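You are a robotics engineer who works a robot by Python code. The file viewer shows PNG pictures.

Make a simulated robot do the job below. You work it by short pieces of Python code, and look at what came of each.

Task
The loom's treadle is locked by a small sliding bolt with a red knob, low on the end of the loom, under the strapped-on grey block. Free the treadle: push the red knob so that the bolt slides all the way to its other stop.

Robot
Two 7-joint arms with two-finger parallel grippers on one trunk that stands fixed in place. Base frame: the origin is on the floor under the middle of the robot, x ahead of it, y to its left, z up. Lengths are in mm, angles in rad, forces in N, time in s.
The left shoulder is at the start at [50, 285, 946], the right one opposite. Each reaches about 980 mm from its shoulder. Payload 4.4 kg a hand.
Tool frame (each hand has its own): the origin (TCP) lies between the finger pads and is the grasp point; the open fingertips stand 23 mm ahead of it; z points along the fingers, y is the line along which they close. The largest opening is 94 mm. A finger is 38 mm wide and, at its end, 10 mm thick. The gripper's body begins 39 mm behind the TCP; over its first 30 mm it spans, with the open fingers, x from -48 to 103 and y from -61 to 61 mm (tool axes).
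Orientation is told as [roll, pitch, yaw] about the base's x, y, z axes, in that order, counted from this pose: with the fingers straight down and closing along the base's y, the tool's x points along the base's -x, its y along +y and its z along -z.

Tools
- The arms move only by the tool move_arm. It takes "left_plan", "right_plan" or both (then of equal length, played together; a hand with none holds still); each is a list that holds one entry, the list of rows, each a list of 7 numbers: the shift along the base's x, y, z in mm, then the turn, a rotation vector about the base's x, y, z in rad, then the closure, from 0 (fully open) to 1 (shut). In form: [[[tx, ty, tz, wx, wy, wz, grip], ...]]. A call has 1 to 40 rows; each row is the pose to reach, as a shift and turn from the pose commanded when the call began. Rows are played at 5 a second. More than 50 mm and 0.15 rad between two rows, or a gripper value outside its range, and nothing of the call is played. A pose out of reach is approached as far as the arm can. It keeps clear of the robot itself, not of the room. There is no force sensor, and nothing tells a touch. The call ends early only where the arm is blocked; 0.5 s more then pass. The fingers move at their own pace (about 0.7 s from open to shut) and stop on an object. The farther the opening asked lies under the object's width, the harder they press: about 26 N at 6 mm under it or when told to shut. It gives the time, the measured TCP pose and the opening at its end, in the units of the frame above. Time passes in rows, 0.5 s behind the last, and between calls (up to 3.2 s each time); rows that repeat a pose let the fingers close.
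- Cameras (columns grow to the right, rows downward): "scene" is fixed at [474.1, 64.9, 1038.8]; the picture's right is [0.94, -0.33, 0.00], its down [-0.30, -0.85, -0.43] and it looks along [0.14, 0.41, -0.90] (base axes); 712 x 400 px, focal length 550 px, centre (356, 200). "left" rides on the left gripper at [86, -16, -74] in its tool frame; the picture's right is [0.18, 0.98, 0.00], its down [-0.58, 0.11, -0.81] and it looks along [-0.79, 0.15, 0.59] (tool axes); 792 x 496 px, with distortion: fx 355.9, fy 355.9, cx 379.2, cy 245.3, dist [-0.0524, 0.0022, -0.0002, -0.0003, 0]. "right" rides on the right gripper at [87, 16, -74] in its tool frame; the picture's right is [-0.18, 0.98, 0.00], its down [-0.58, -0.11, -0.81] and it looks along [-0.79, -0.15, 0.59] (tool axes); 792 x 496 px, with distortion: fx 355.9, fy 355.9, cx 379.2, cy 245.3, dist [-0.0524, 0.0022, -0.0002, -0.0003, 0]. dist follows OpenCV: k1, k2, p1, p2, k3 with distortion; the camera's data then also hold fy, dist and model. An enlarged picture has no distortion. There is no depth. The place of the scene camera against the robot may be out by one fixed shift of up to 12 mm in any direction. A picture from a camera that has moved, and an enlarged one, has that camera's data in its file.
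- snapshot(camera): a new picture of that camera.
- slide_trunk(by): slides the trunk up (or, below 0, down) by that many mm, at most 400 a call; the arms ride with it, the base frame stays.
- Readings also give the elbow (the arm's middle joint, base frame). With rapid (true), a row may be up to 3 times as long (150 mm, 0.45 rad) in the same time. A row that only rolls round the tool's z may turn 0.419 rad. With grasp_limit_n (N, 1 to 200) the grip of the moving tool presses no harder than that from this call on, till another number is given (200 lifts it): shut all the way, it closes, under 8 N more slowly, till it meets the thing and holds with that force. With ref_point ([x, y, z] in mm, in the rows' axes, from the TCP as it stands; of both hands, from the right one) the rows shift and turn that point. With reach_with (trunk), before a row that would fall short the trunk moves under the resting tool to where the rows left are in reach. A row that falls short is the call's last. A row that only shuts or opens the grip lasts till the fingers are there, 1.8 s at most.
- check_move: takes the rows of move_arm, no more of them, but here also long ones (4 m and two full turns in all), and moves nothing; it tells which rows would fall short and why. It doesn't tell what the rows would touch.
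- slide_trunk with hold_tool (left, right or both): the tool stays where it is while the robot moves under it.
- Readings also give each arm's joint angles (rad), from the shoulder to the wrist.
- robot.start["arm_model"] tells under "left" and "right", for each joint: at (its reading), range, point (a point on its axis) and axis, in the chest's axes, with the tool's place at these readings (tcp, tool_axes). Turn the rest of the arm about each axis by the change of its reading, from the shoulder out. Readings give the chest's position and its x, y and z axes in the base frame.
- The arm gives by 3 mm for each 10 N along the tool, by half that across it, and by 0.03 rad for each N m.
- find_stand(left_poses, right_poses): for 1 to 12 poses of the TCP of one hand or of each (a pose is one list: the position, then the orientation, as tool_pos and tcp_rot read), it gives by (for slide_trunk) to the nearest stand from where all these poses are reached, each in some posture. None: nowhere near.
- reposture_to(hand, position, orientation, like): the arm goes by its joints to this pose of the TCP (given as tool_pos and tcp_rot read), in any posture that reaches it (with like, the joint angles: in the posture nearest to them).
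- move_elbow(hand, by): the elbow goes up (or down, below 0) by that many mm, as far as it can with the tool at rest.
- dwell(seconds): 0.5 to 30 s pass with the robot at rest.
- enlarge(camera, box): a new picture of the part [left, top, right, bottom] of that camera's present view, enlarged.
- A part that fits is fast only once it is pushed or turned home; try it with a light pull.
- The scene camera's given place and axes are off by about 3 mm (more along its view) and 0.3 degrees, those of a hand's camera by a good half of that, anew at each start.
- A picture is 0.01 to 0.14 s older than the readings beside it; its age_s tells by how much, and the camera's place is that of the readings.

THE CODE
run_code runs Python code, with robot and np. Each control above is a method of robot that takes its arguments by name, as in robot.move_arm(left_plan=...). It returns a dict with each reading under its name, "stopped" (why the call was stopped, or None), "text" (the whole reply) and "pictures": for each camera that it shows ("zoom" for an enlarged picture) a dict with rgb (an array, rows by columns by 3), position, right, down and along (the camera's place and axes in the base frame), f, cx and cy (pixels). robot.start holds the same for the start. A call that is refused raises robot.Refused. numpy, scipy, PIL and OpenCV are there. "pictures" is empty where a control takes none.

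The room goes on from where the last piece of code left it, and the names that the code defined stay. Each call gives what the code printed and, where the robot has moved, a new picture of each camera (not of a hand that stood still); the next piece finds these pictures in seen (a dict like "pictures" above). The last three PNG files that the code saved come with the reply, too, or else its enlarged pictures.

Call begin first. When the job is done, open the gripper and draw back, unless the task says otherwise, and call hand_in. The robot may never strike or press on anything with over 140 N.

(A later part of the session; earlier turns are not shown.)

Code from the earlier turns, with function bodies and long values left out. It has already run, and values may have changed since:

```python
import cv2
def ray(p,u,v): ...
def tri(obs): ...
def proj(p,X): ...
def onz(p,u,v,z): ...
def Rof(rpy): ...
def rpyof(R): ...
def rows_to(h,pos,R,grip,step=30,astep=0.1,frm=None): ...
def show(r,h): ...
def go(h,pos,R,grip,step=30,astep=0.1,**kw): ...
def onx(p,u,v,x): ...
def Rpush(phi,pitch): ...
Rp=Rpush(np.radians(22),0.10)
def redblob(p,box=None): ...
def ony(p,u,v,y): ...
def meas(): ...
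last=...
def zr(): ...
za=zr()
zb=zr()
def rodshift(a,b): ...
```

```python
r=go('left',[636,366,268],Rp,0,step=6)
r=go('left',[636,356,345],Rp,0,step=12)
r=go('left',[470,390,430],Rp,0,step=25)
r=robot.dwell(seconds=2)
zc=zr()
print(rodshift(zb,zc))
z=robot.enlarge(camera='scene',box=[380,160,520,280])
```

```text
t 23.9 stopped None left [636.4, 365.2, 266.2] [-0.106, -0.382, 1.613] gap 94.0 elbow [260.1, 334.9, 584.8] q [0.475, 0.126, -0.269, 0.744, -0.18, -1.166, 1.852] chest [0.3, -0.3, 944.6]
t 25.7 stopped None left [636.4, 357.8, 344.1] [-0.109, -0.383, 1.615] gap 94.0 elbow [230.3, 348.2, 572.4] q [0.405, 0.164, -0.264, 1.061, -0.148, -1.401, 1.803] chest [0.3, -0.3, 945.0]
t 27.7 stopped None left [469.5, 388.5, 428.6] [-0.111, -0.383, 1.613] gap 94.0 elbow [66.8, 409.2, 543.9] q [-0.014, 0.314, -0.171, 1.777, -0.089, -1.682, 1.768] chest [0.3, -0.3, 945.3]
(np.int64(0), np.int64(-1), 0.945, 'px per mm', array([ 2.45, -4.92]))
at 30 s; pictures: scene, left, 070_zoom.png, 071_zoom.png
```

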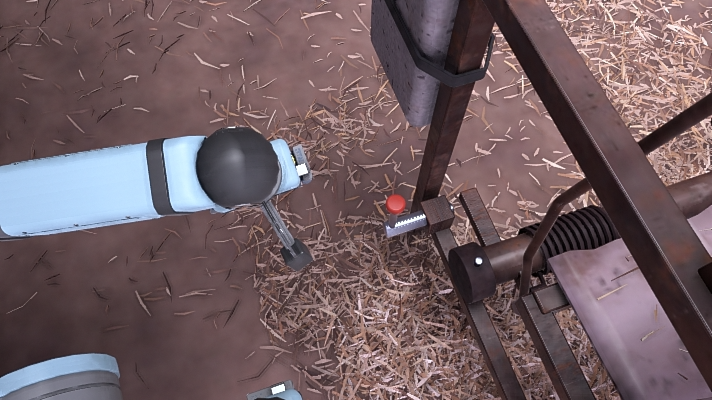

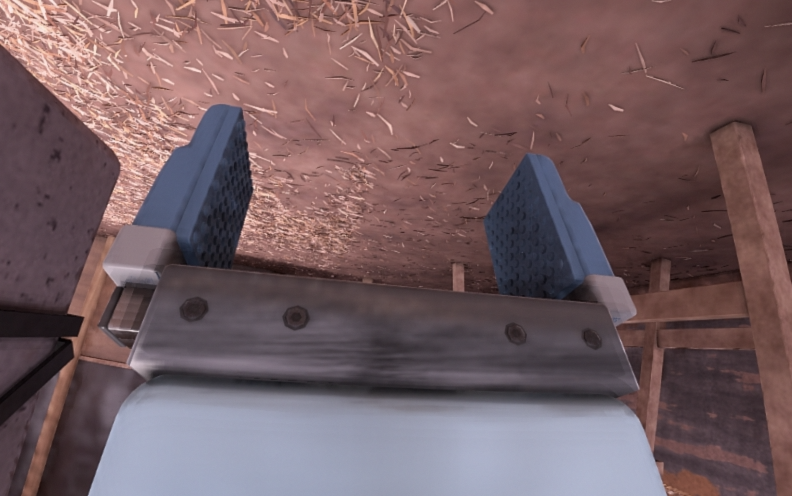

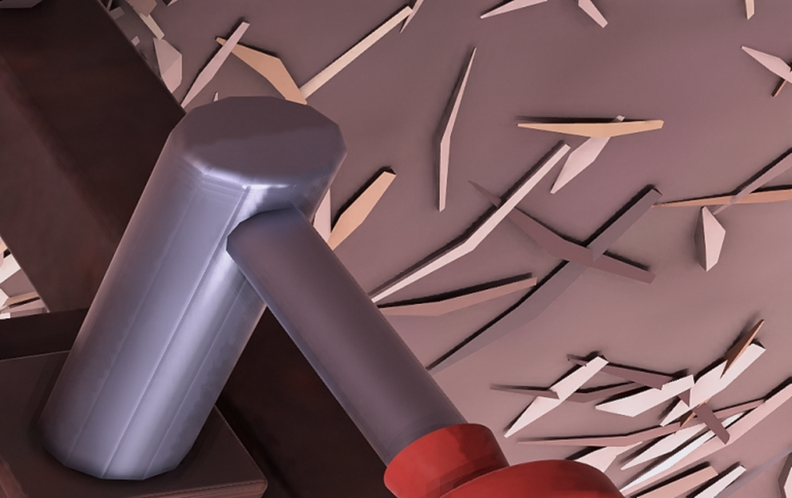

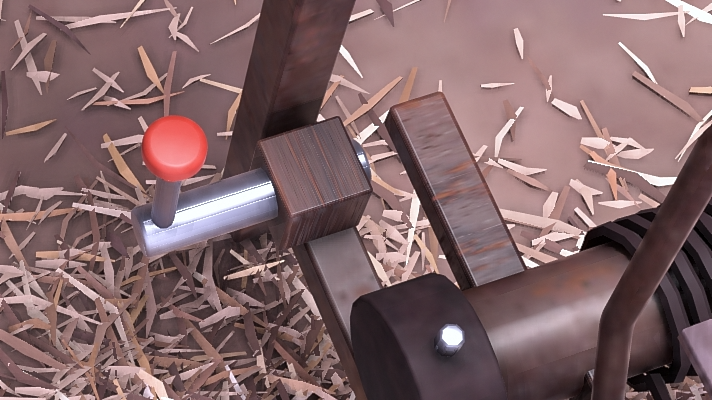

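Request:
hand_in()

```text
Handed in.
```

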